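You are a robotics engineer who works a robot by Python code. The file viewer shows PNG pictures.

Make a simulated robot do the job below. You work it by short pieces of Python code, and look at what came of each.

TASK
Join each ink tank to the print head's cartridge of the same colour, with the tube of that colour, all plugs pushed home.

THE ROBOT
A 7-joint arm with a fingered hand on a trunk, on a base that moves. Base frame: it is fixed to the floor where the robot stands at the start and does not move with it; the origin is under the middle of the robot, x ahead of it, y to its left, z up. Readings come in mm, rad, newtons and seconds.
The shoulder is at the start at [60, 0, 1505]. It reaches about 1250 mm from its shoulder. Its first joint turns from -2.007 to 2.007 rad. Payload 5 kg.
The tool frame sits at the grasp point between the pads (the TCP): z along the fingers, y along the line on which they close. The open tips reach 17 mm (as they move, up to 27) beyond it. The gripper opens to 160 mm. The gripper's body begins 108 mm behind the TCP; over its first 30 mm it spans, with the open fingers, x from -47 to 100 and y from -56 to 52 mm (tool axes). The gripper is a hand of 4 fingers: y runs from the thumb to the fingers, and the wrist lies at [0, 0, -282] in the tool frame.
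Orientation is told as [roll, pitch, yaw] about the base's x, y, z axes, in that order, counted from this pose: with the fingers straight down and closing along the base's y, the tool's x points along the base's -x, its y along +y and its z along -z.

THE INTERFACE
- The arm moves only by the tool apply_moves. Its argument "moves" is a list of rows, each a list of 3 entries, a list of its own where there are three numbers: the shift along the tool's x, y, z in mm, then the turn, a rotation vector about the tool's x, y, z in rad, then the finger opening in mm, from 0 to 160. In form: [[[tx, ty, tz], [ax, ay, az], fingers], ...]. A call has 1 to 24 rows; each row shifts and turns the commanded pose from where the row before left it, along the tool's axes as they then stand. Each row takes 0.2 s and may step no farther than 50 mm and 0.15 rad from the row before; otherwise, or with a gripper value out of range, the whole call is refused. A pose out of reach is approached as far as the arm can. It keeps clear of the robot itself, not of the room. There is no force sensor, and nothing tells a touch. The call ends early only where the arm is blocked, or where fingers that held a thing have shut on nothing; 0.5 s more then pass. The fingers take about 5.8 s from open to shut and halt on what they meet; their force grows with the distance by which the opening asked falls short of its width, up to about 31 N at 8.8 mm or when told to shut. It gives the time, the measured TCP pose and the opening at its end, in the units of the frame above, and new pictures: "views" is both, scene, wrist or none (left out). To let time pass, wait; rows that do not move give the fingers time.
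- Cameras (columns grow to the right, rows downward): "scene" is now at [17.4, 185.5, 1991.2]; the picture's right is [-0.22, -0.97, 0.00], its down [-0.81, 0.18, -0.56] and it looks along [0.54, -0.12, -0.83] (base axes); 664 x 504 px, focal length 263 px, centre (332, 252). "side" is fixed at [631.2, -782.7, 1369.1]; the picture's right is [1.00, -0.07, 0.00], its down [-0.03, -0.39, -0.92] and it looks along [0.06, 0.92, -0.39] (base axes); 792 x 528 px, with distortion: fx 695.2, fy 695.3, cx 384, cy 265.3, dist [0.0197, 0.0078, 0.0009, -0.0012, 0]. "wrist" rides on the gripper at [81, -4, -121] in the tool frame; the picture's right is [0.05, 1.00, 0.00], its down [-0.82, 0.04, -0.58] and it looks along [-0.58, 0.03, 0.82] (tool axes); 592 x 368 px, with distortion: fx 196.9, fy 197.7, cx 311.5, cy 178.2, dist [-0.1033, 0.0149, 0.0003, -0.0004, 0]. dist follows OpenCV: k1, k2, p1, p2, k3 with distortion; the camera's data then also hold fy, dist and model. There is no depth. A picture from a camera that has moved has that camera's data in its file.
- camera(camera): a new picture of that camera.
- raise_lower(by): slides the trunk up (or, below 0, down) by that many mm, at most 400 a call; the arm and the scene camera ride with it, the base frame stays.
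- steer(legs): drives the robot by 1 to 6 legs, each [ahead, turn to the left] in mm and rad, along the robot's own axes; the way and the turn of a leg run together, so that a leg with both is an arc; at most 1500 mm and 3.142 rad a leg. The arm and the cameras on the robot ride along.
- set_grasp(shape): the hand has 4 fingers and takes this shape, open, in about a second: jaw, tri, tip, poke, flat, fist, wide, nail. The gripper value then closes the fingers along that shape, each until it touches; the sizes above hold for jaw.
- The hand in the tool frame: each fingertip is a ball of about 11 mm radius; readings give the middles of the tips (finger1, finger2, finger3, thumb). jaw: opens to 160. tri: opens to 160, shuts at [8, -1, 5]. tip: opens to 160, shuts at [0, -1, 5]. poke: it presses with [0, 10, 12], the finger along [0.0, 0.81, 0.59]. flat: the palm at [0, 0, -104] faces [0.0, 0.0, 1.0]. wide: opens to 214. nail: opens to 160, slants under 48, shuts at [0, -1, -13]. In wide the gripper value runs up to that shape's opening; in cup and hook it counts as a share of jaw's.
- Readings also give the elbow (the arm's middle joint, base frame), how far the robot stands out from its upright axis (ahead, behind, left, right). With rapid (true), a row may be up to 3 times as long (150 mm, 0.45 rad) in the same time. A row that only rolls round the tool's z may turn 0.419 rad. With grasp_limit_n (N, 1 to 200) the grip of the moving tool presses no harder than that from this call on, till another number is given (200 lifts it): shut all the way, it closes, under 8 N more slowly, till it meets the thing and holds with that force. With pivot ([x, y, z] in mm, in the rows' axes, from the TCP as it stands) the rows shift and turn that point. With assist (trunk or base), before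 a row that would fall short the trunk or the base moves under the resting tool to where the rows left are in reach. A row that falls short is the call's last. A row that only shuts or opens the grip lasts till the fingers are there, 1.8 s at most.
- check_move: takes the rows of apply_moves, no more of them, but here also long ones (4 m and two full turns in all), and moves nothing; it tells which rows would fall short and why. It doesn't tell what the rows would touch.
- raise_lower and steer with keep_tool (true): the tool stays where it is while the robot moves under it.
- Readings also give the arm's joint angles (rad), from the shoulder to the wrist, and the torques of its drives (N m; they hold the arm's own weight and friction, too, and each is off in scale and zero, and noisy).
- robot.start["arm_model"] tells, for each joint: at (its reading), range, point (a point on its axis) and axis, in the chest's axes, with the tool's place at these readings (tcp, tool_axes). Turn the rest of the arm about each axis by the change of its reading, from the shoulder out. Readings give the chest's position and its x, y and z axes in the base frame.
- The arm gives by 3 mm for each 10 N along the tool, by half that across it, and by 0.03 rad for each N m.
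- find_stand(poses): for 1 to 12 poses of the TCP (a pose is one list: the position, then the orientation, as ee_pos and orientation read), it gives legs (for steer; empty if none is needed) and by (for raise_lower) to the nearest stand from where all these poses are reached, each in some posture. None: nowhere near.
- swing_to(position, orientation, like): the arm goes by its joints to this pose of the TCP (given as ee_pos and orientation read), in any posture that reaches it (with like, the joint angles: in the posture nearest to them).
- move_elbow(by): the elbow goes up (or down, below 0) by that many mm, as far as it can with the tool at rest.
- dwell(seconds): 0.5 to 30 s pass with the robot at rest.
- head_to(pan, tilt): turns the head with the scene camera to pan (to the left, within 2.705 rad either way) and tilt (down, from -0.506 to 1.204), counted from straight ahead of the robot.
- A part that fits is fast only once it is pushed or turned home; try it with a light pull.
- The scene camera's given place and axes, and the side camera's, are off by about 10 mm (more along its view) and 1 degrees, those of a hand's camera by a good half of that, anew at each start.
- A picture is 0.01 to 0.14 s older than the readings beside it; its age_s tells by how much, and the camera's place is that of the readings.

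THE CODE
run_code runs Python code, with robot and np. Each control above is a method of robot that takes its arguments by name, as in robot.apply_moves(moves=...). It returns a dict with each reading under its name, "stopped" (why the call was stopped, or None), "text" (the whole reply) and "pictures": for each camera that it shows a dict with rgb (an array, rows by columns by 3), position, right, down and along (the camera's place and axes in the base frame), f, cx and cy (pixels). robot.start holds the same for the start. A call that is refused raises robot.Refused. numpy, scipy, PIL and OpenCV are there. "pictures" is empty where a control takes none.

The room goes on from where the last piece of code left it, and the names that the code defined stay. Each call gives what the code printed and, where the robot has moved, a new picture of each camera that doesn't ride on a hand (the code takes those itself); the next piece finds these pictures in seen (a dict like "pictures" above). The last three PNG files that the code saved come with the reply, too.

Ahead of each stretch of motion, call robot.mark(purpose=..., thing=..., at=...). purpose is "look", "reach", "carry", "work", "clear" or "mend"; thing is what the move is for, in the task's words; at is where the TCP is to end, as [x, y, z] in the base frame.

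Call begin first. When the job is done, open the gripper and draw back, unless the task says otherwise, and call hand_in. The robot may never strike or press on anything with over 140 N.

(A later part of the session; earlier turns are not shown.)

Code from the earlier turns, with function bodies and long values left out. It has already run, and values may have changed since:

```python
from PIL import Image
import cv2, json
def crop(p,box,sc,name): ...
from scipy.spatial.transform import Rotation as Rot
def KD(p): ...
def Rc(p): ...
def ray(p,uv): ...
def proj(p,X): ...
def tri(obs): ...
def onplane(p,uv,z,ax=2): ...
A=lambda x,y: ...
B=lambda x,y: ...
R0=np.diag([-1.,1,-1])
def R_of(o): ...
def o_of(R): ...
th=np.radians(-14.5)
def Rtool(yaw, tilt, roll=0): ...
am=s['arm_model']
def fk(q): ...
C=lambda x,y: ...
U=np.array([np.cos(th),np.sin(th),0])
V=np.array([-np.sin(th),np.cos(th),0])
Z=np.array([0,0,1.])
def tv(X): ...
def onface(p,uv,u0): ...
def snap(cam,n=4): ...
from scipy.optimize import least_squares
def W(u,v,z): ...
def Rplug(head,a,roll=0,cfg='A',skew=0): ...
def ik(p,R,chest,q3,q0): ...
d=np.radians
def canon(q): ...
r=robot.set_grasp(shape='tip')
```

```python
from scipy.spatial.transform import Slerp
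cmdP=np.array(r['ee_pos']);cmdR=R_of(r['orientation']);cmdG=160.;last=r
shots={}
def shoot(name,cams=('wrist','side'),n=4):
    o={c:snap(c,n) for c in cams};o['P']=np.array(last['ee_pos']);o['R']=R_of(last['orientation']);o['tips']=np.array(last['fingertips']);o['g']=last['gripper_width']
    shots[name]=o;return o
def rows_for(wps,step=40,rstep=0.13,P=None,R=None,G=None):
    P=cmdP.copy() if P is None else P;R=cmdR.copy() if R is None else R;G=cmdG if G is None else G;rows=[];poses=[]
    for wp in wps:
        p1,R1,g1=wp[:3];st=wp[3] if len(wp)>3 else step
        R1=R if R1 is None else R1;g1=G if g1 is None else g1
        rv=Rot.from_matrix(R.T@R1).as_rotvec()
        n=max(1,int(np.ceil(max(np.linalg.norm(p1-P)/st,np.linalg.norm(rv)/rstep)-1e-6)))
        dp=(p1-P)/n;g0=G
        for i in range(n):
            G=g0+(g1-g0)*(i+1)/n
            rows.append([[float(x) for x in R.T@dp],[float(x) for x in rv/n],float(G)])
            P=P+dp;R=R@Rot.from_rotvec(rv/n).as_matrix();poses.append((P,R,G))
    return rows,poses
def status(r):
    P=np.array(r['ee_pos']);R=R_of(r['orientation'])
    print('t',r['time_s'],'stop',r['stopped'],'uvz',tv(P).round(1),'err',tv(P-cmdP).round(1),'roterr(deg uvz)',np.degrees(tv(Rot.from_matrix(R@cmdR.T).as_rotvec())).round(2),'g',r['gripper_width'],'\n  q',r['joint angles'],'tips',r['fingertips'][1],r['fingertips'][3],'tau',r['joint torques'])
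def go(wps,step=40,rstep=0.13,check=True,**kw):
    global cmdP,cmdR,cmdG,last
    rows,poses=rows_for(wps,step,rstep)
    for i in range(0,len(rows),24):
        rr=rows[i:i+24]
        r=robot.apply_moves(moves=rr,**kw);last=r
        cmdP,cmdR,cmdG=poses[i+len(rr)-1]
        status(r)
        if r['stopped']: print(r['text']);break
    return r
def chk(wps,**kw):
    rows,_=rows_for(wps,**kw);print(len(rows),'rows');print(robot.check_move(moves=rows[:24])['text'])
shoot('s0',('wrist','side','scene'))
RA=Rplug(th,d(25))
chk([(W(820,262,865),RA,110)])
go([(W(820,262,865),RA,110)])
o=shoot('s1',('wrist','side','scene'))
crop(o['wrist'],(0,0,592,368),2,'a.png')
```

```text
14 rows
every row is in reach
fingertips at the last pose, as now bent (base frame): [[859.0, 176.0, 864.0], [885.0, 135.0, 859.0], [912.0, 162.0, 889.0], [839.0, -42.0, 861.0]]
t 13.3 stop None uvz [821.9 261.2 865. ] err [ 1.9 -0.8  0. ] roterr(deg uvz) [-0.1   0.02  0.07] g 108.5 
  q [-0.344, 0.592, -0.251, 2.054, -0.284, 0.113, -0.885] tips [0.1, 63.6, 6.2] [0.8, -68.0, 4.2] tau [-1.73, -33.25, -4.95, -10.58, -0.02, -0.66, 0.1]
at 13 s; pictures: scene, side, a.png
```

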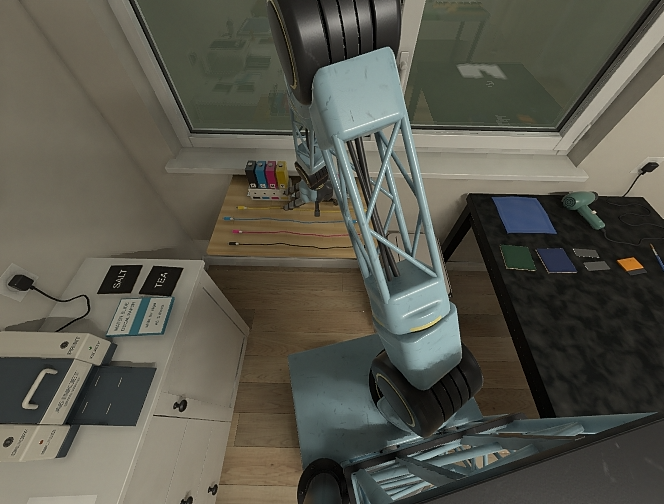

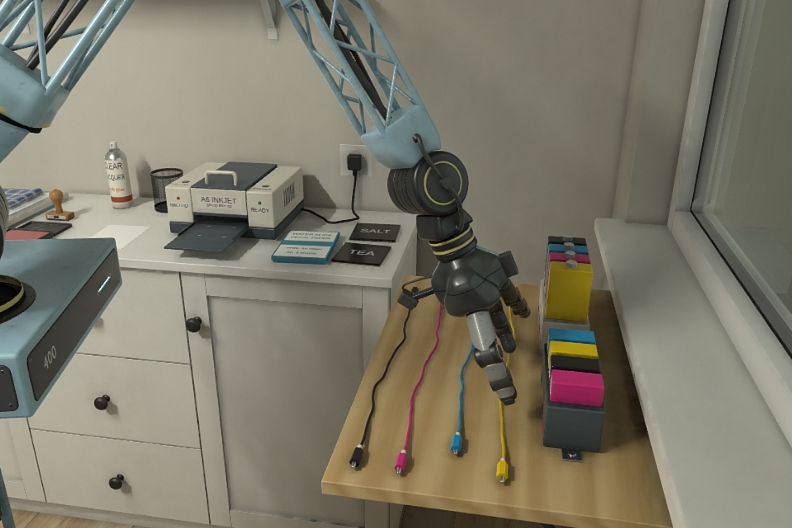

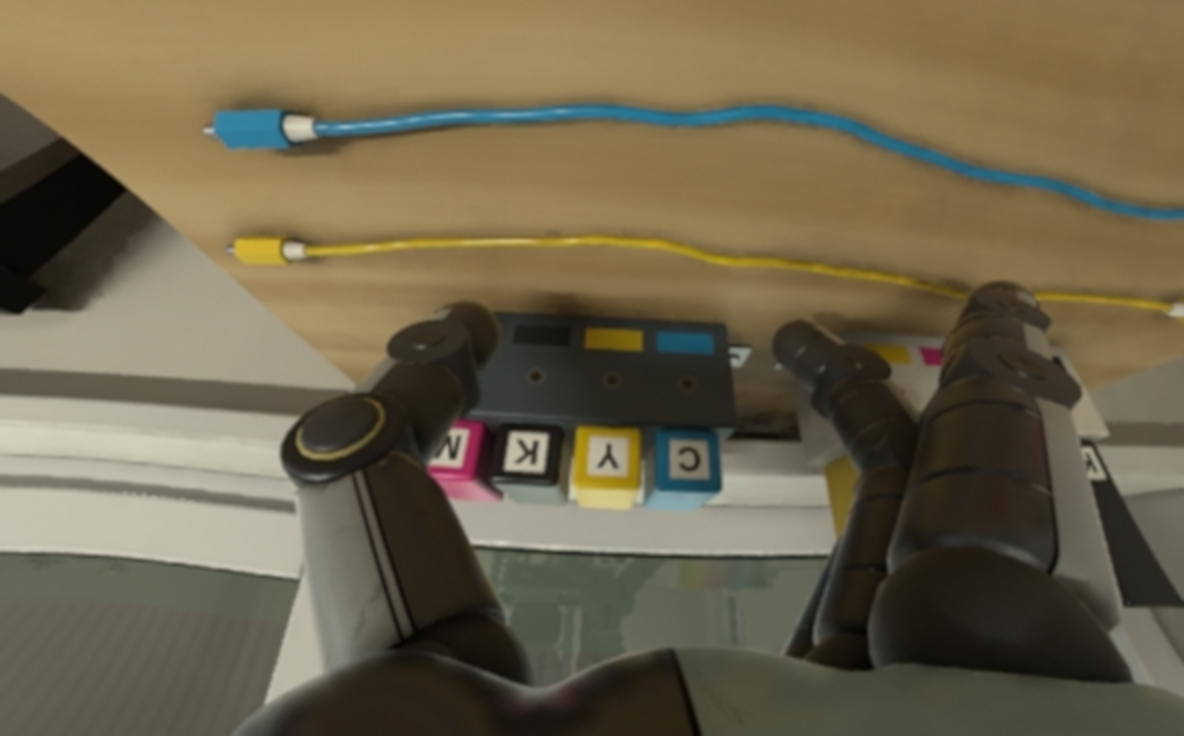

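```python
go([(W(820,476,865),RA,110)])
o=shoot('s2',('wrist','side','scene'))
def cropf(p,box,sc,name,pts=None,gamma=1.0):
    """crop with grid labels in original pixel coords"""
    im=(p['rgb'] if isinstance(p,dict) else p)[box[1]:box[3],box[0]:box[2]]
    im=(255*(im/255.)**gamma).astype(np.uint8)
    im=cv2.resize(im,None,fx=sc,fy=sc,interpolation=cv2.INTER_CUBIC)
    stp=10 if sc>=5 else 20 if sc>=3 else 50
    for x in range((box[0]//stp+1)*stp,box[2],stp):
        X=int((x-box[0]+.5)*sc);cv2.line(im,(X,0),(X,8),(255,255,255),1);cv2.putText(im,str(x),(X-12,20),0,.38,(255,255,255),1)
    for y in range((box[1]//stp+1)*stp,box[3],stp):
        Y=int((y-box[1]+.5)*sc);cv2.line(im,(0,Y),(8,Y),(255,255,255),1);cv2.putText(im,str(y),(10,Y+4),0,.38,(255,255,255),1)
    if pts is not None:
        for q in pts:
            q=np.atleast_2d(q);Q=(((q-np.array(box[:2])+.5)*sc-.5)*16).astype(np.int32)
            if len(Q)==1: cv2.circle(im,tuple(int(v) for v in Q[0]),32,(0,255,0),-1,cv2.LINE_AA,4)
            else: cv2.polylines(im,[Q],False,(0,255,0),1,cv2.LINE_AA,4)
    if name: Image.fromarray(im).save(name)
    return im
cropf(o['wrist'],(0,0,592,368),2,'a.png')
cropf(o['wrist'],(230,140,410,290),7,'b.png',gamma=.8)
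cropf(shots['s1']['wrist'],(220,140,400,270),7,'c.png',gamma=.6)
```

```text
t 15.0 stop None uvz [820.  476.9 864.9] err [ 0.   0.9 -0.1] roterr(deg uvz) [-0.21  0.02  0.19] g 109.3 
  q [-0.665, 0.744, -0.312, 1.751, -0.222, 0.346, -0.66] tips [-0.2, 64.5, 6.3] [0.8, -68.0, 4.2] tau [-1.07, -40.16, -6.77, -12.16, -0.14, -0.42, 0.11]
at 15 s; pictures: scene, side, a.png, b.png, c.png
```

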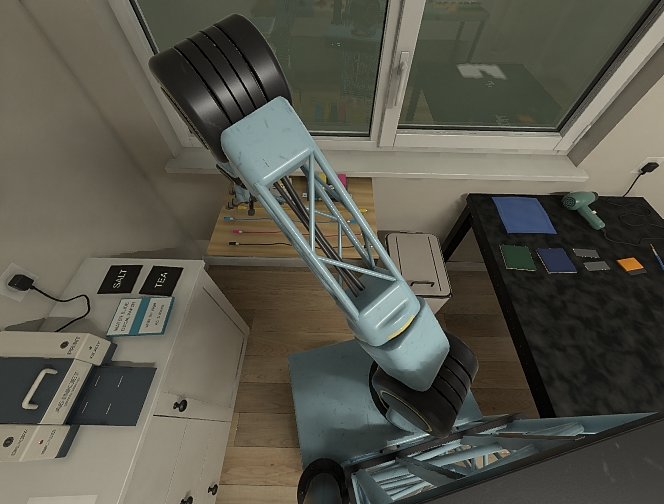

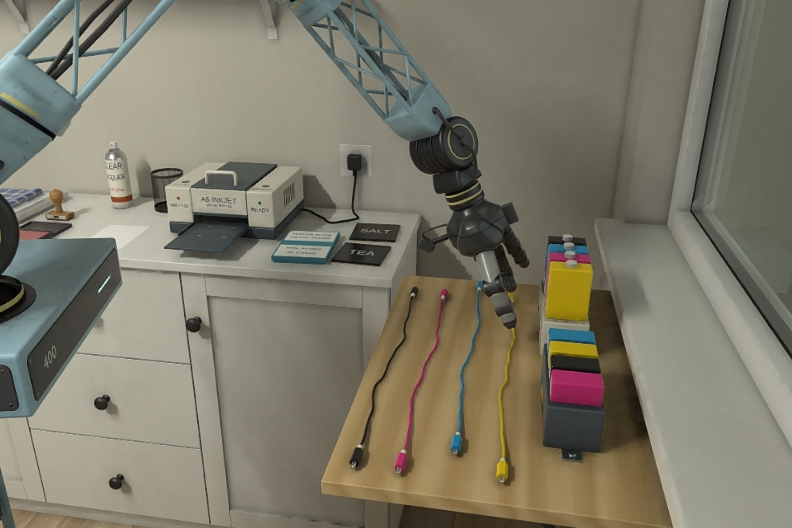

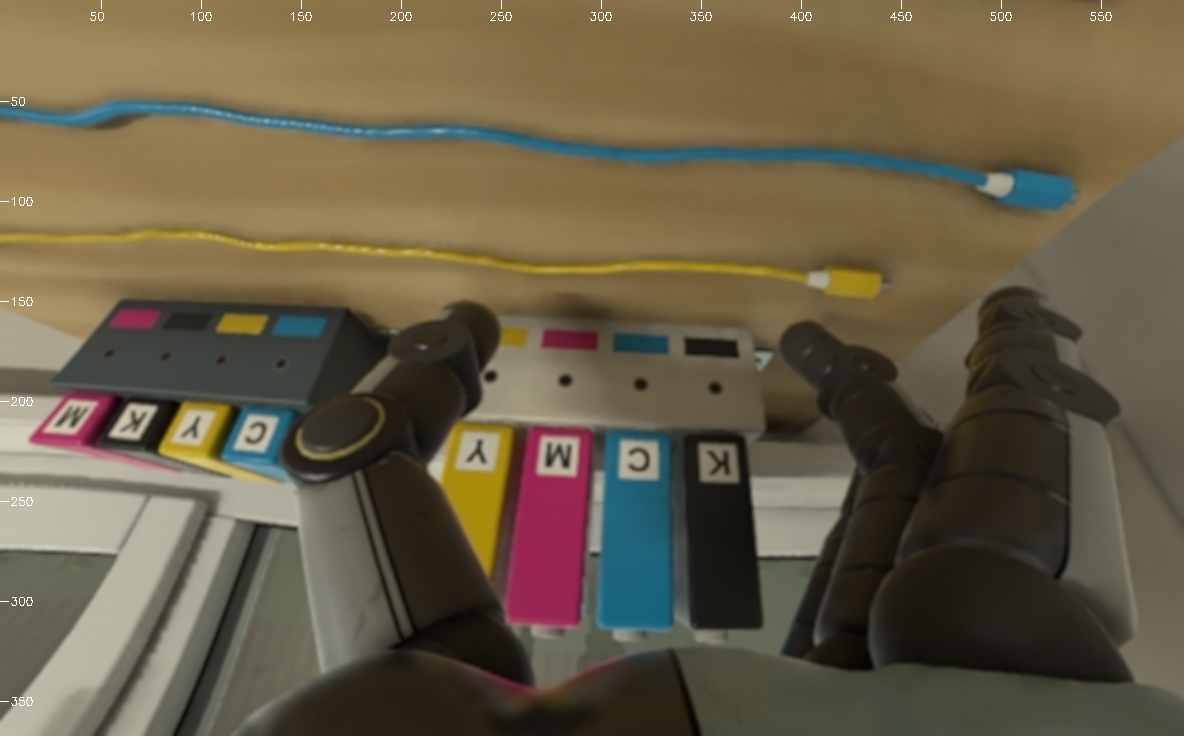

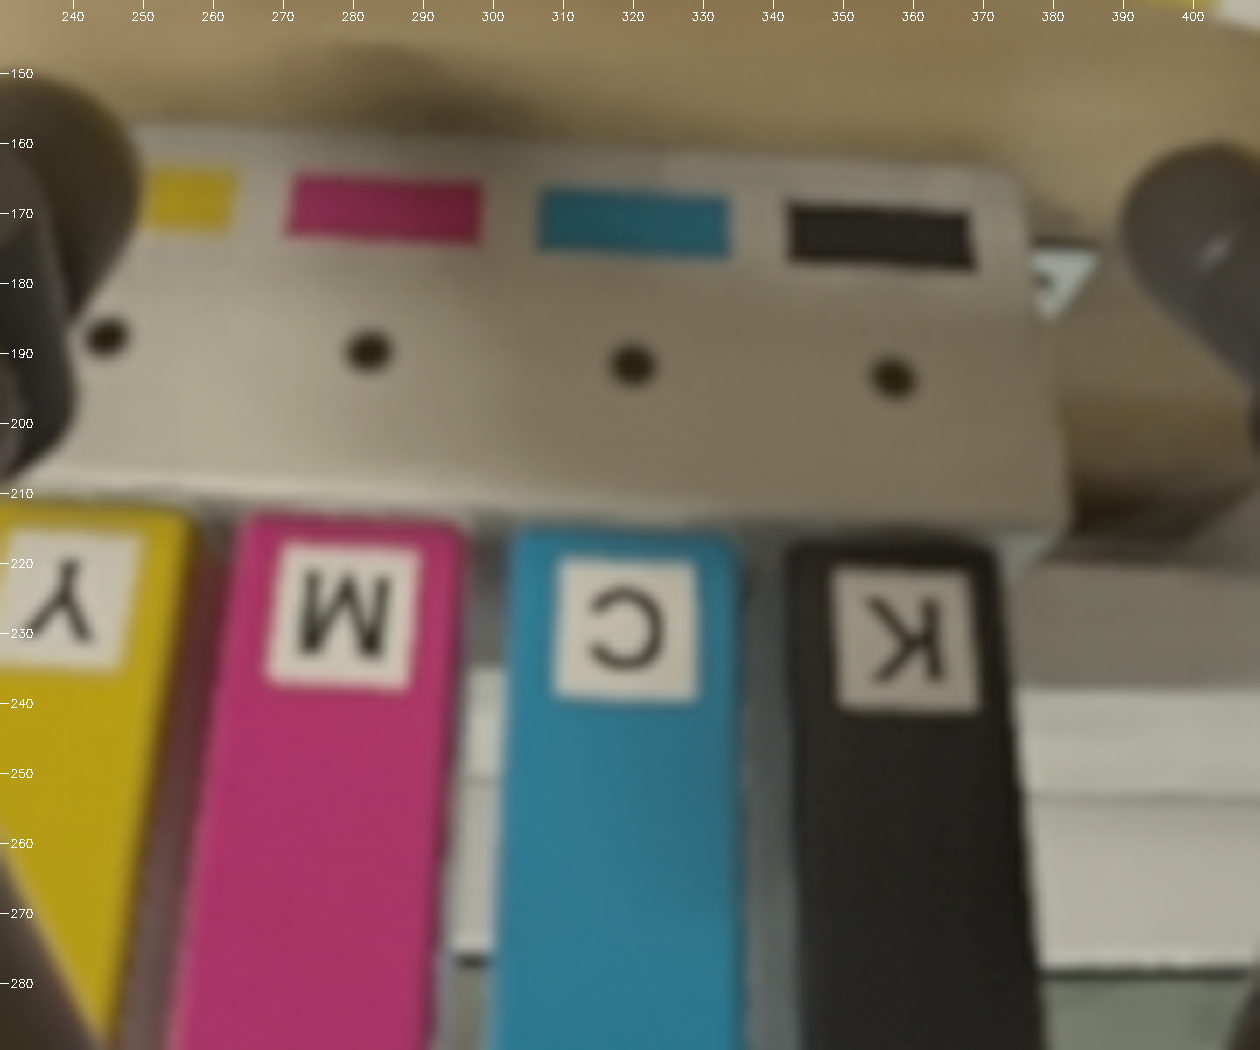

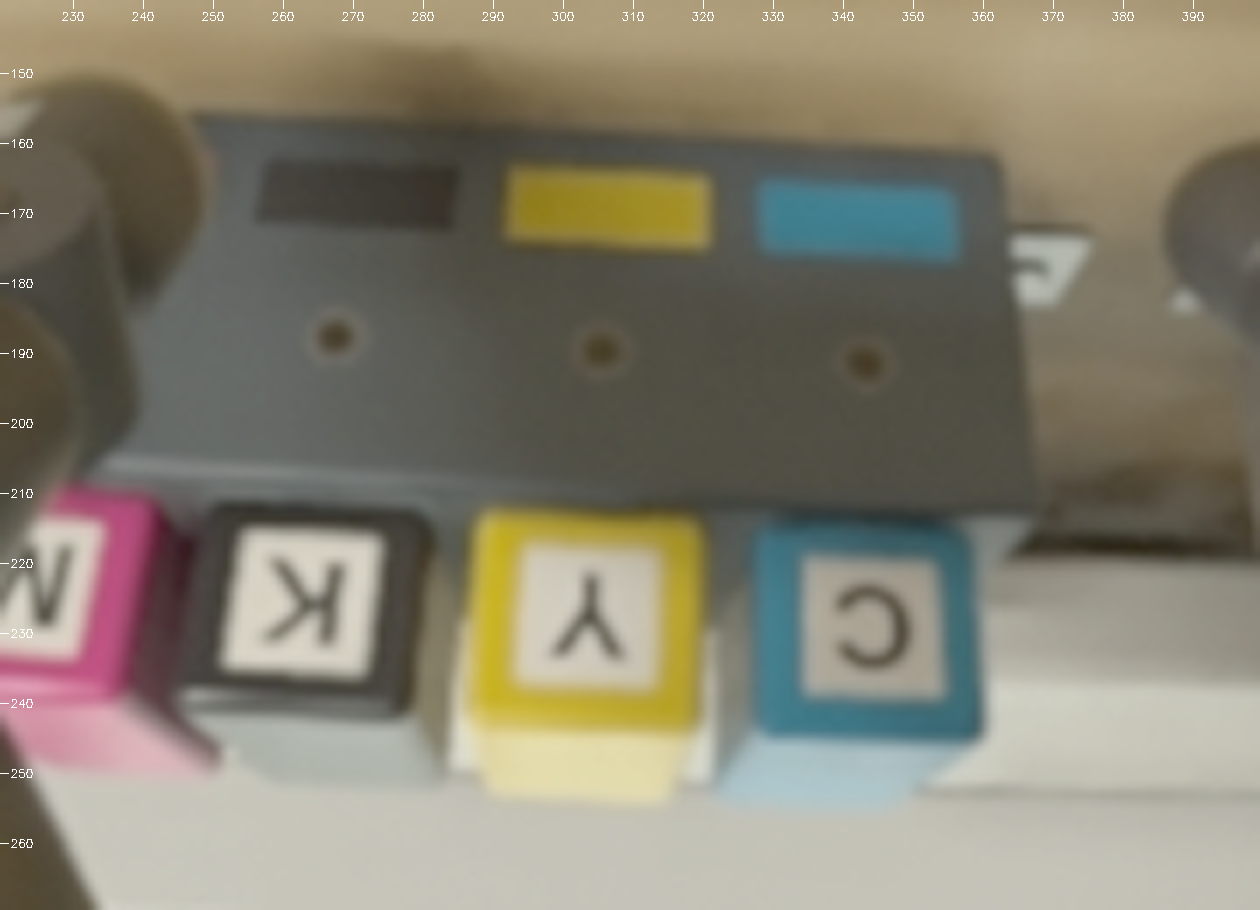

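```python
def blob(p,uv,rad=5,dark=True):
    g=p['rgb'].astype(float)[:,:,2]
    x0,y0=int(round(uv[0])),int(round(uv[1]))
    ys,xs=np.mgrid[y0-rad:y0+rad+1,x0-rad:x0+rad+1];m=(xs-uv[0])**2+(ys-uv[1])**2<=rad**2
    xs,ys=xs[m],ys[m];v=g[ys,xs]
    def f(x):
        dx,dy=xs-x[0],ys-x[1];q=(dx*x[2]+dy*x[3])**2+(dy*x[4])**2
        return x[5]-x[6]*np.exp(-q**1.5)-v
    r=least_squares(f,[uv[0],uv[1],.35,0,.35,np.median(v),np.median(v)-(v.min() if dark else v.max())]);return r.x[:2]
w1=shots['s1']['wrist'];w2=shots['s2']['wrist']
obs={}
def add(n,sh,cam,uv): obs.setdefault(n,{})[(sh,cam)]=np.array(uv,float)
for n,uv in [('hK',(267.5,187.7)),('hY',(305.5,189.7)),('hC',(343.3,191.3))]: add(n,'s1','wrist',blob(w1,uv,4))
for n,uv in [('hM',(54.5,176.5)),('hK',(82,178)),('hY',(110,179.5)),('hC',(140,182))]: add(n,'s2','wrist',blob(w2,uv,4))
for n,uv in [('tY',(244.8,187.7)),('tM',(282.2,189.8)),('tC',(320,191.6)),('tK',(357.2,193.4))]: add(n,'s2','wrist',blob(w2,uv,4))
for n,ob in obs.items():
    print(n,ob)
    if len(ob)>1:
        X,e=tri([(shots[k[0]][k[1]],uv) for k,uv in ob.items()]);print('   ',tv(X),e)
cropf(w2,(0,135,200,255),6,'a.png',gamma=.7)
cropf(shots['s0']['scene'],(200,150,390,270),7,'b.png',gamma=.8)
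cropf(shots['s0']['wrist'],(0,0,592,368),2,'c.png',gamma=.8)
for k in shots:
    o=shots[k];print(o['R'].T@(o['wrist']['position']-o['P']),Rot.from_matrix(o['R'].T@Rc(o['wrist'])).as_rotvec())
```

```text
hK {('s1', 'wrist'): array([267.533, 187.617]), ('s2', 'wrist'): array([ 82.126, 177.786])}
    [875.348 218.005 850.051] [1.3664204172651966, 1.3664204172654422]
hY {('s1', 'wrist'): array([305.477, 189.593]), ('s2', 'wrist'): array([110.088, 179.547])}
    [874.7   256.583 850.637] [1.3880151782764372, 1.3880151782763341]
hC {('s1', 'wrist'): array([343.183, 191.415]), ('s2', 'wrist'): array([140.068, 181.363])}
    [874.308 295.    851.023] [1.4161278103121084, 1.4161278103119985]
hM {('s2', 'wrist'): array([ 54.342, 176.192])}
tY {('s2', 'wrist'): array([244.707, 187.707])}
tM {('s2', 'wrist'): array([282.385, 189.737])}
tC {('s2', 'wrist'): array([319.943, 191.689])}
tK {('s2', 'wrist'): array([357.186, 193.554])}
[  79.493   -3.639 -120.304] [-0.49  -0.468  1.465]
[  81.493   -5.315 -121.691] [-0.491 -0.464  1.465]
[  82.604   -5.173 -119.331] [-0.492 -0.467  1.467]
at 15 s; pictures: a.png, b.png, c.png
```

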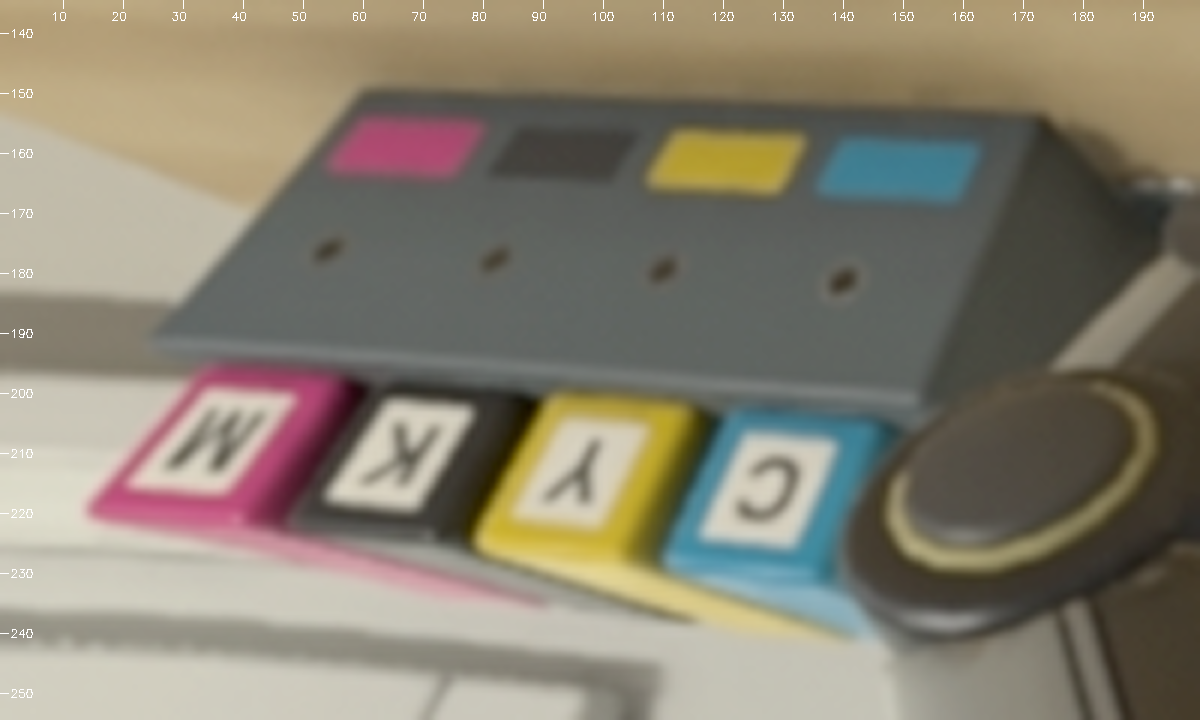

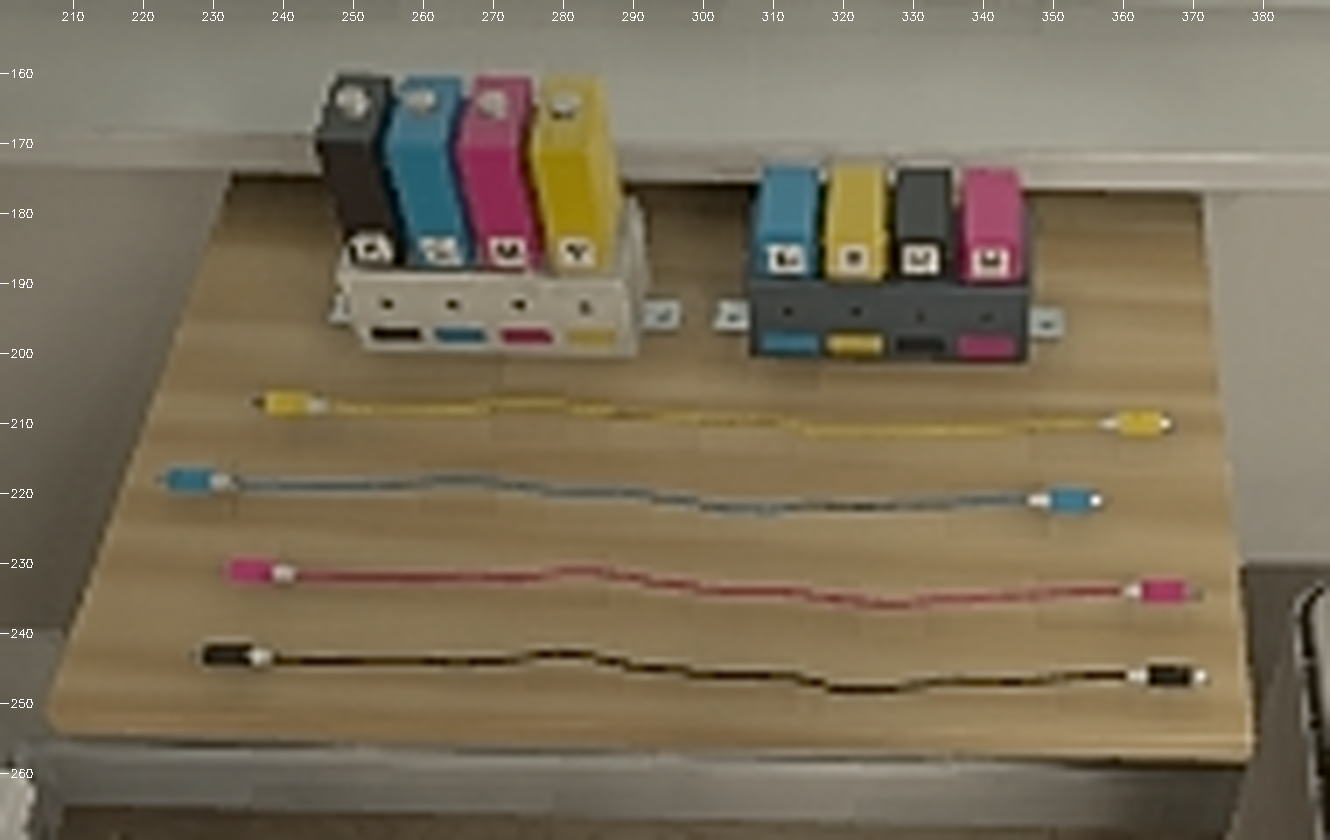

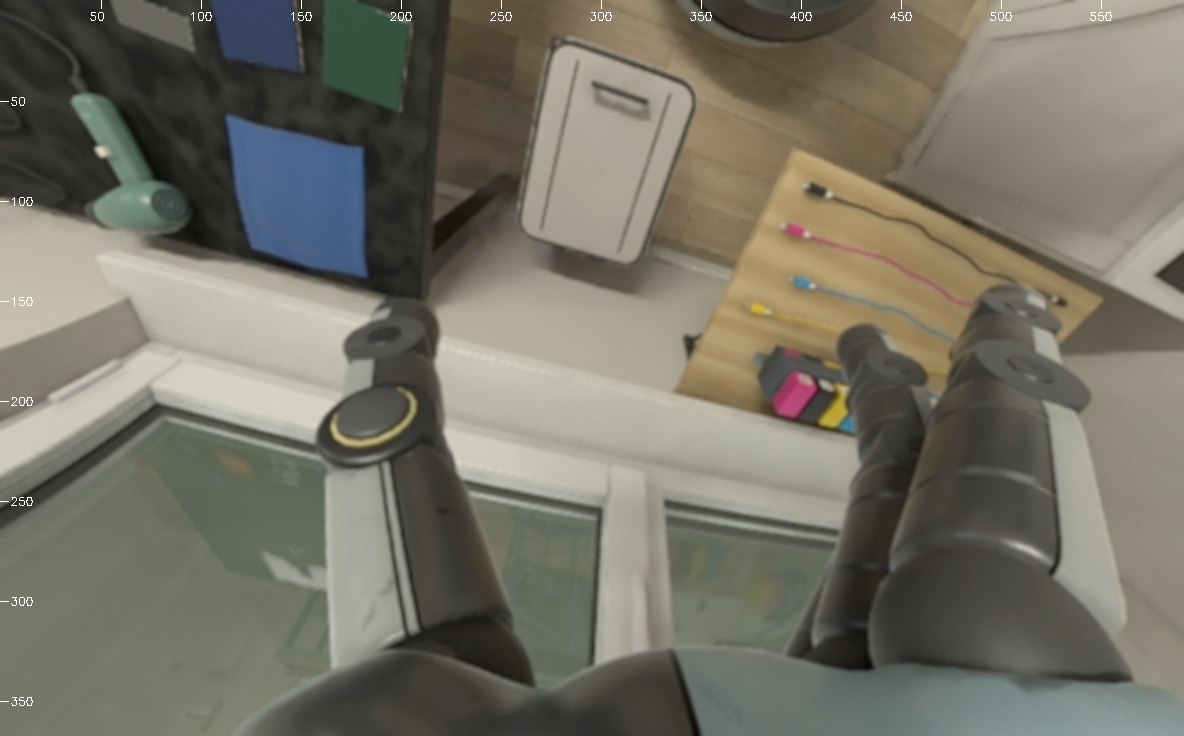

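```python
for k in shots: print(k,shots[k]['tips'].tolist(),shots[k]['P'],shots[k]['wrist']['position'])
c=robot.camera(camera='wrist');print(c['text']);print(c.keys(),c['pictures']['wrist']['position'])
print(last['text'])
def ball_outline(p,c,rad):
    dv=c-p['position'];D=np.linalg.norm(dv);dv=dv/D
    e1=np.cross(dv,[0.3,0.1,1]);e1/=np.linalg.norm(e1);e2=np.cross(dv,e1)
    t=np.linspace(0,2*np.pi,60)[:,None];rr=rad/np.sqrt(1-(rad/D)**2)
    return proj(p,c+rr*(np.cos(t)*e1+np.sin(t)*e2))
o=shots['s2']
cropf(o['wrist'],(190,120,560,240),4,'a.png',[ball_outline(o['wrist'],o['P']+o['R']@t,rr) for t,rr in zip(o['tips'],(11,11,11,13))],.7)
o=shots['s1']
cropf(o['side'],(390,230,620,430),5,'b.png',[ball_outline(o['side'],o['P']+o['R']@t,rr) for t,rr in zip(o['tips'],(11,11,11,13))],.7)
o=shots['s0']
cropf(o['side'],(250,130,430,320),5,'c.png',[ball_outline(o['side'],o['P']+o['R']@t,rr) for t,rr in zip(o['tips'],(11,11,11,13))],.7)
```

```text
s0 [[30.1, 123.1, -13.6], [0.0, 89.3, 6.0], [-30.0, 122.9, -12.7], [-0.1, -93.4, 4.4]] [ 631.1 -318.  1210.1] [ 551.6 -321.6 1330.4]
s1 [[30.1, 121.2, -11.4], [0.1, 63.6, 6.2], [-30.6, 122.5, -12.4], [0.8, -68.0, 4.2]] [861.1  47.1 865. ] [738.5  73.3 940.9]
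s2 [[30.1, 124.0, -15.1], [-0.2, 64.5, 6.3], [-29.7, 116.7, -8.2], [0.8, -68.0, 4.2]] [913.3 256.4 864.9] [790.7 282.6 938.2]
taken
dict_keys(['stopped', 'text', 'taken', 'pictures']) [790.7 282.6 938.2]
time_s: 15.0
ee_pos: [913.3, 256.4, 864.9]
orientation: [-0.004, -0.436, -0.248]
gripper_width: 109.3
shape: tip
fingertips: [[30.1, 124.0, -15.1], [-0.2, 64.5, 6.3], [-29.7, 116.7, -8.2], [0.8, -68.0, 4.2]]
joint angles: [-0.665, 0.744, -0.312, 1.751, -0.222, 0.346, -0.66]
joint torques: [-1.07, -40.16, -6.77, -12.16, -0.14, -0.42, 0.11]
elbow: [478.6, 215.7, 1447.6]
joints allow a turn about the tool's z of: [4.712, -2.967]
trunk travel left (down, up): [-460.0, 530.0]
robot x, y, heading: [121.1, -0.8, 0.0]
stands out: [860.0, 310.0, 404.0, 350.0]
chest position: [120.5, -0.6, 1107.2]
chest axes: [[1.0, -0.0017, 0.0001], [0.0017, 1.0, 0.0], [-0.0001, 0.0, 1.0]]
head pan, tilt: [-0.225, 0.981]
at 15 s; pictures: a.png, b.png, c.png
```

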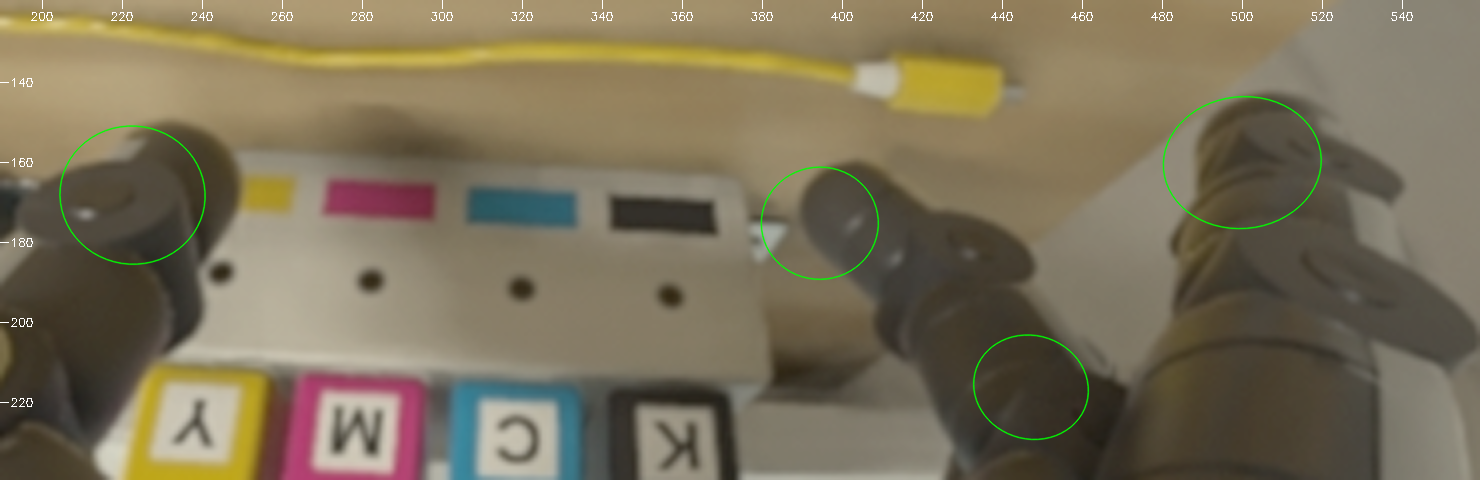

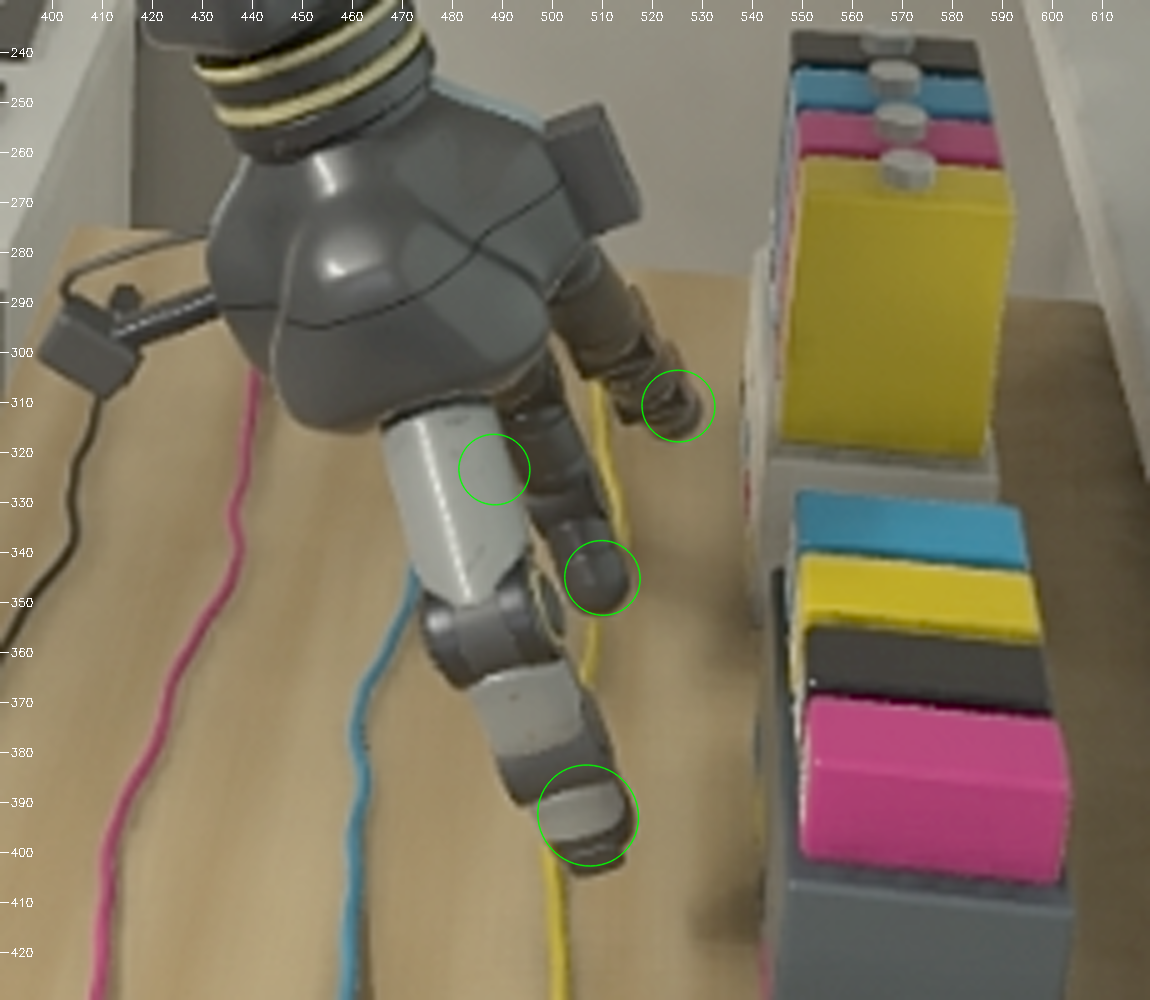

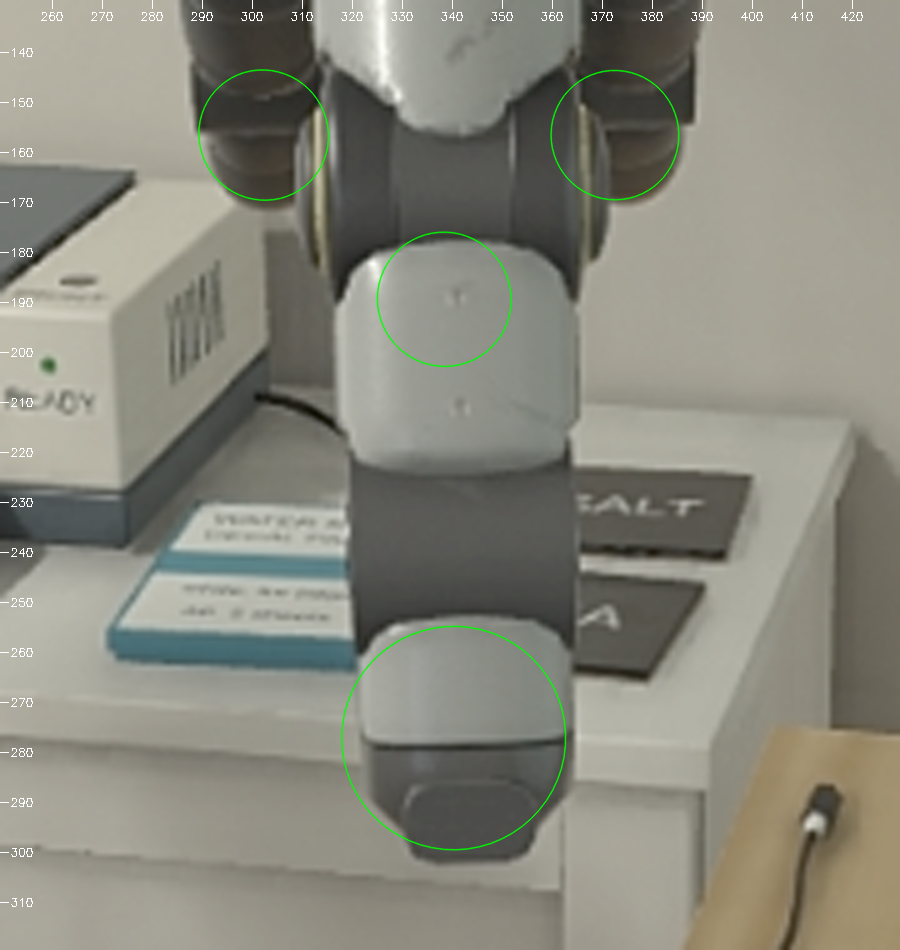

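```python
r=robot.dwell(seconds=0.5);status(r);print(r['fingertips'],r['ee_pos'],r['orientation'],r['chest position'])
c=snap('wrist');print(c['position'],np.abs(c['rgb'].astype(int)-w2['rgb']).mean())
for n,uv in [('tY',(244.8,187.7)),('tM',(282.2,189.8)),('tC',(320,191.6)),('tK',(357.2,193.4))]: print(blob(c,uv,4))
for rr in (last,r): print(fk(rr['joint angles'])[0]@np.array(rr['chest axes'])+rr['chest position'])
```

```text
t 15.5 stop None uvz [820.2 476.7 864.7] err [ 0.2  0.7 -0.3] roterr(deg uvz) [-0.1  -0.1   0.24] g 109.3 
  q [-0.663, 0.742, -0.311, 1.754, -0.222, 0.34, -0.663] tips [-0.2, 64.5, 6.3] [0.8, -68.0, 4.2] tau [-0.69, -40.19, -6.66, -12.27, -0.12, -0.48, 0.08]
[[30.2, 124.5, -15.0], [-0.2, 64.5, 6.3], [-30.7, 122.2, -12.1], [0.8, -68.0, 4.2]] [913.4, 256.2, 864.7] [-0.002, -0.438, -0.248] [120.7, -0.3, 1107.1]
[791.6 282.5 940.2] 2.0327448712299256
[244.776 187.725]
[282.516 189.684]
[320.15  191.571]
[357.354 193.35 ]
[914.063 255.674 864.742]
[914.479 255.641 864.934]
at 15 s; pictures: scene, side
```

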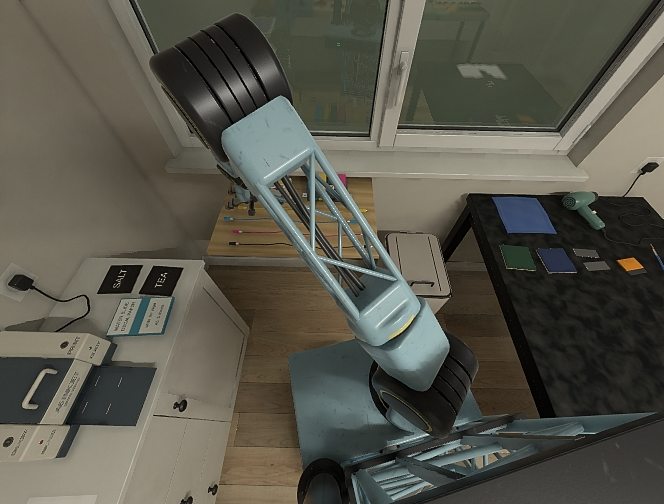

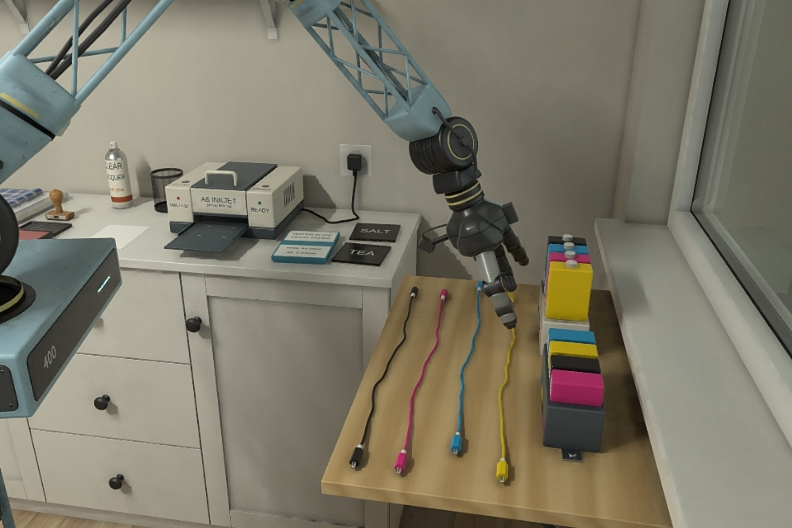

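```python
from scipy.ndimage import map_coordinates, gaussian_filter
last=r
shots['s2']['P']=(shots['s2']['P']+np.array(r['ee_pos']))/2;shots['s2']['R']=R_of([-0.003,-0.437,-0.248])
Rwc0=Rot.from_matrix([shots[k]['R'].T@Rc(shots[k]['wrist']) for k in shots]).mean().as_matrix();twc0=np.array([81,-4.3,-121.])
RF,RT=10.5,12.6
cal=np.array([0,-6.,0,0,0,0])
def wcam(o,c=None,dp=None):
    c=cal if c is None else c;P,R=o['P'],o['R']
    if dp is not None: P=P+dp[:3];R=Rot.from_rotvec(dp[3:]).as_matrix()@R
    Rm=R@Rot.from_rotvec(c[3:]).as_matrix()@Rwc0;p=dict(o['wrist'])
    p.update(position=P+R@(twc0+c[:3]),right=Rm[:,0],down=Rm[:,1],along=Rm[:,2]);return p
def ball_edges(o,i,rad,a0,a1):
    p=wcam(o);cw=o['P']+o['R']@o['tips'][i];ol=ball_outline(p,cw,rad);c=ol.mean(0);out=[]
    im=p['rgb'].astype(float)
    for q in ol:
        n=(q-c)/np.linalg.norm(q-c);ang=np.degrees(np.arctan2(-n[1],n[0]))
        if (ang-a0)%360>(a1-a0): continue
        t=np.arange(-4,4.01,.1);v=np.array([map_coordinates(im[:,:,k],[q[1]+t*n[1],q[0]+t*n[0]],order=3) for k in range(3)])
        g=np.linalg.norm(np.gradient(v,axis=1),axis=0);j=g.argmax()
        if g[j]>.8 and 3<j<77:
            w_=np.clip(g-.6*g[j],0,None)*(abs(t-t[j])<2);out.append(q+n*(w_@t)/w_.sum())
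    return np.array(out)
edges=[]
for k in ('s0','s1','s2'):
    edges.append((k,1,RF,ball_edges(shots[k],1,RF,95,215)));edges.append((k,3,RT,ball_edges(shots[k],3,RT,-25,80)))
def rays(p,uv):
    K,D=KD(p);n=cv2.undistortPointsIter(np.array(uv,float).reshape(-1,1,2),K,D,None,None,(3,30,1e-9))[:,0]
    dd=np.c_[n,np.ones(len(n))]@Rc(p).T;return dd/np.linalg.norm(dd,axis=1)[:,None]
# socket rows: two rows, level, equal pitch
def sock(g,n):
    u0,v0,u1,v1,z,pit,ang=g;row='CYKM' if n[0]=='h' else 'KCMY';i=1.5-row.index(n[1])
    uu,vv=(u0,v0) if n[0]=='h' else (u1,v1)
    return W(uu-i*pit*np.sin(ang),vv+i*pit*np.cos(ang),z)
geo=np.array([875,230,875,460,850,38.5,0.]);free={}
def ba():
    global cal,geo,dps,free
    ks=sorted({k[0] for ob in obs.values() for k in ob});fn=[n for n in obs if n[0] not in 'ht']
    for n in fn:
        if n not in free: free[n]=tri([(wcam(shots[k[0]]),uv) for k,uv in obs[n].items()])[0]
    def f(x,verbose=False):
        c=x[:6];g=x[6:13];dp=dict(zip(ks,x[13:13+6*len(ks)].reshape(-1,6)));fr=dict(zip(fn,x[13+6*len(ks):].reshape(-1,3)))
        res=[c[:3]/5,c[3:]/.01]+[np.r_[v[:3]/.35,v[3:]/.0015] for v in dp.values()]
        for k in ks:
            ns=[n for n in obs if (k,'wrist') in obs[n]]
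            e=np.atleast_2d(proj(wcam(shots[k],c,dp[k]),[fr[n] if n in fr else sock(g,n) for n in ns]))-np.array([obs[n][(k,'wrist')] for n in ns])
            res.append(e.ravel()/.25)
            if verbose: print(k,'rms',np.sqrt((e**2).mean()).round(2),'dp',tv(dp[k][:3]).round(2),np.degrees(dp[k][3:]).round(2))
        for k,i,rad,E in edges:
            o=shots[k];p=wcam(o,c);cw=o['P']+o['R']@o['tips'][i]
            e=np.linalg.norm(np.cross(rays(p,E),cw-p['position']),axis=1)-rad;res.append(e/.6)
            if verbose: print(' ball',k,i,len(e),e.mean().round(2),e.std().round(2))
        return np.concatenate(res)
    x0=np.r_[cal,geo,np.zeros(6*len(ks)),np.ravel([free[n] for n in fn])]
    r=least_squares(f,x0,x_scale='jac');x=r.x;cal=x[:6];geo=x[6:13];dps=dict(zip(ks,x[13:13+6*len(ks)].reshape(-1,6)));free=dict(zip(fn,x[13+6*len(ks):].reshape(-1,3)))
    f(x,True);sd=np.sqrt(np.diag(np.linalg.pinv(r.jac.T@r.jac)))
    print('cal',cal,'+-',sd[:6]);print('geo',geo,'+-',sd[6:13])
ba()
p2=wcam(shots['s2'],dp=dps['s2']);p1=wcam(shots['s1'],dp=dps['s1'])
print('holder bottom',[tv(onface(p1,uv,geo[0])) for uv in [(255,156),(310,158.5),(358,161.5)]])
print('holder top',[tv(onface(p1,uv,geo[0])) for uv in [(240,205.5),(366,213)]],tv(onface(p2,(382.5,212),geo[2])),tv(onface(p2,(25,190.5),geo[0])))
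for a,b in [((334,219),(125.5,206.5)),((354,220),(139.5,207.5)),((354.7,239.8),(132.5,226.3)),((334.3,239.2),(116.5,224.7)),((293.7,217),(95,203)),((292.5,237.5),(85.3,221.5))]:
    X,e=tri([(p1,a),(p2,b)]);print('label',tv(X),e)
```

```text
s1 rms 0.14 dp [-0.18 -0.    0.03] [ 0.01 -0.   -0.01]
s2 rms 0.11 dp [ 0.18  0.   -0.03] [ 0.08 -0.02  0.05]
 ball s0 1 19 -0.3 0.98
 ball s0 3 15 0.71 0.35
 ball s1 1 21 0.79 0.28
 ball s1 3 17 -0.64 0.29
 ball s2 1 21 -0.42 1.15
 ball s2 3 17 0.12 0.37
cal [ 1.033 -4.239 -0.7    0.016 -0.002  0.008] +- [1.223 0.539 0.8   0.002 0.01  0.002]
geo [871.173 230.631 872.665 461.103 853.99   37.939  -0.011] +- [0.942 0.448 0.919 0.385 0.673 0.164 0.005]
holder bottom [array([871.173, 192.474, 816.489]), array([871.173, 252.622, 816.442]), array([871.173, 305.24 , 817.131])]
holder top [array([871.173, 188.268, 874.31 ]), array([871.173, 308.228, 875.875])] [872.665 541.725 872.893] [871.173 151.257 873.567]
label [877.753 278.392 880.804] [0.03324088356870657, 0.03324088356879885]
label [875.653 297.301 881.514] [0.17189597843494087, 0.17189597843471507]
label [876.969 297.105 900.34 ] [0.25064278094161485, 0.25064278094118464]
label [877.115 278.278 900.359] [0.24234777753544698, 0.24234777753532763]
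label [877.14  239.741 880.42 ] [0.3306587565511043, 0.3306587565511406]
label [876.971 240.15  900.443] [0.22251801445453376, 0.22251801445441205]
at 15 s; pictures: none, as the robot has not moved
```

```python
a=cropf(p1,(95,45,175,85),14,None,gamma=.8);b=cropf(p1,(95,105,175,145),14,None,gamma=.8)
Image.fromarray(np.vstack([a,b])).save('a.png')
a=cropf(p2,(385,120,465,160),14,None,gamma=.8);b=cropf(p2,(470,75,550,115),14,None,gamma=.8)
Image.fromarray(np.vstack([a,b])).save('b.png')
def ortho(p,z,ur,vr,sc=3,name=None):
    us=np.arange(ur[1],ur[0],-1/sc);vs=np.arange(vr[1],vr[0],-1/sc);uu,vv=np.meshgrid(us,vs,indexing='ij')
    X=uu[...,None]*U+vv[...,None]*V+z*Z;Xc=(X-p['position'])@Rc(p);K,D=KD(p)
    x=Xc[...,0]/Xc[...,2];y=Xc[...,1]/Xc[...,2];r2=x*x+y*y;f=1+D[0]*r2+D[1]*r2*r2
    mx=K[0,0]*(x*f+2*D[2]*x*y+D[3]*(r2+2*x*x))+K[0,2];my=K[1,1]*(y*f+D[2]*(r2+2*y*y)+2*D[3]*x*y)+K[1,2];mx[Xc[...,2]<=0]=-9
    im=cv2.remap(p['rgb'],mx.astype('f4'),my.astype('f4'),cv2.INTER_CUBIC)
    for u in range((ur[0]//20+1)*20,ur[1],20):
        Y=int((ur[1]-u)*sc);cv2.putText(im,str(u),(2,Y+4),0,.38,(255,255,255),1)
        for v in range((vr[0]//20+1)*20,vr[1],20): cv2.circle(im,(int((vr[1]-v)*sc),Y),1,(255,255,255),-1)
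    for v in range((vr[0]//20+1)*20,vr[1],20): cv2.putText(im,str(v),(int((vr[1]-v)*sc)-12,12),0,.38,(255,255,255),1)
    if name: Image.fromarray(im).save(name)
    return im
ortho(p2,821.5,(700,900),(440,680),5,'c.png');
```

```text
at 15 s; pictures: a.png, b.png, c.png
```

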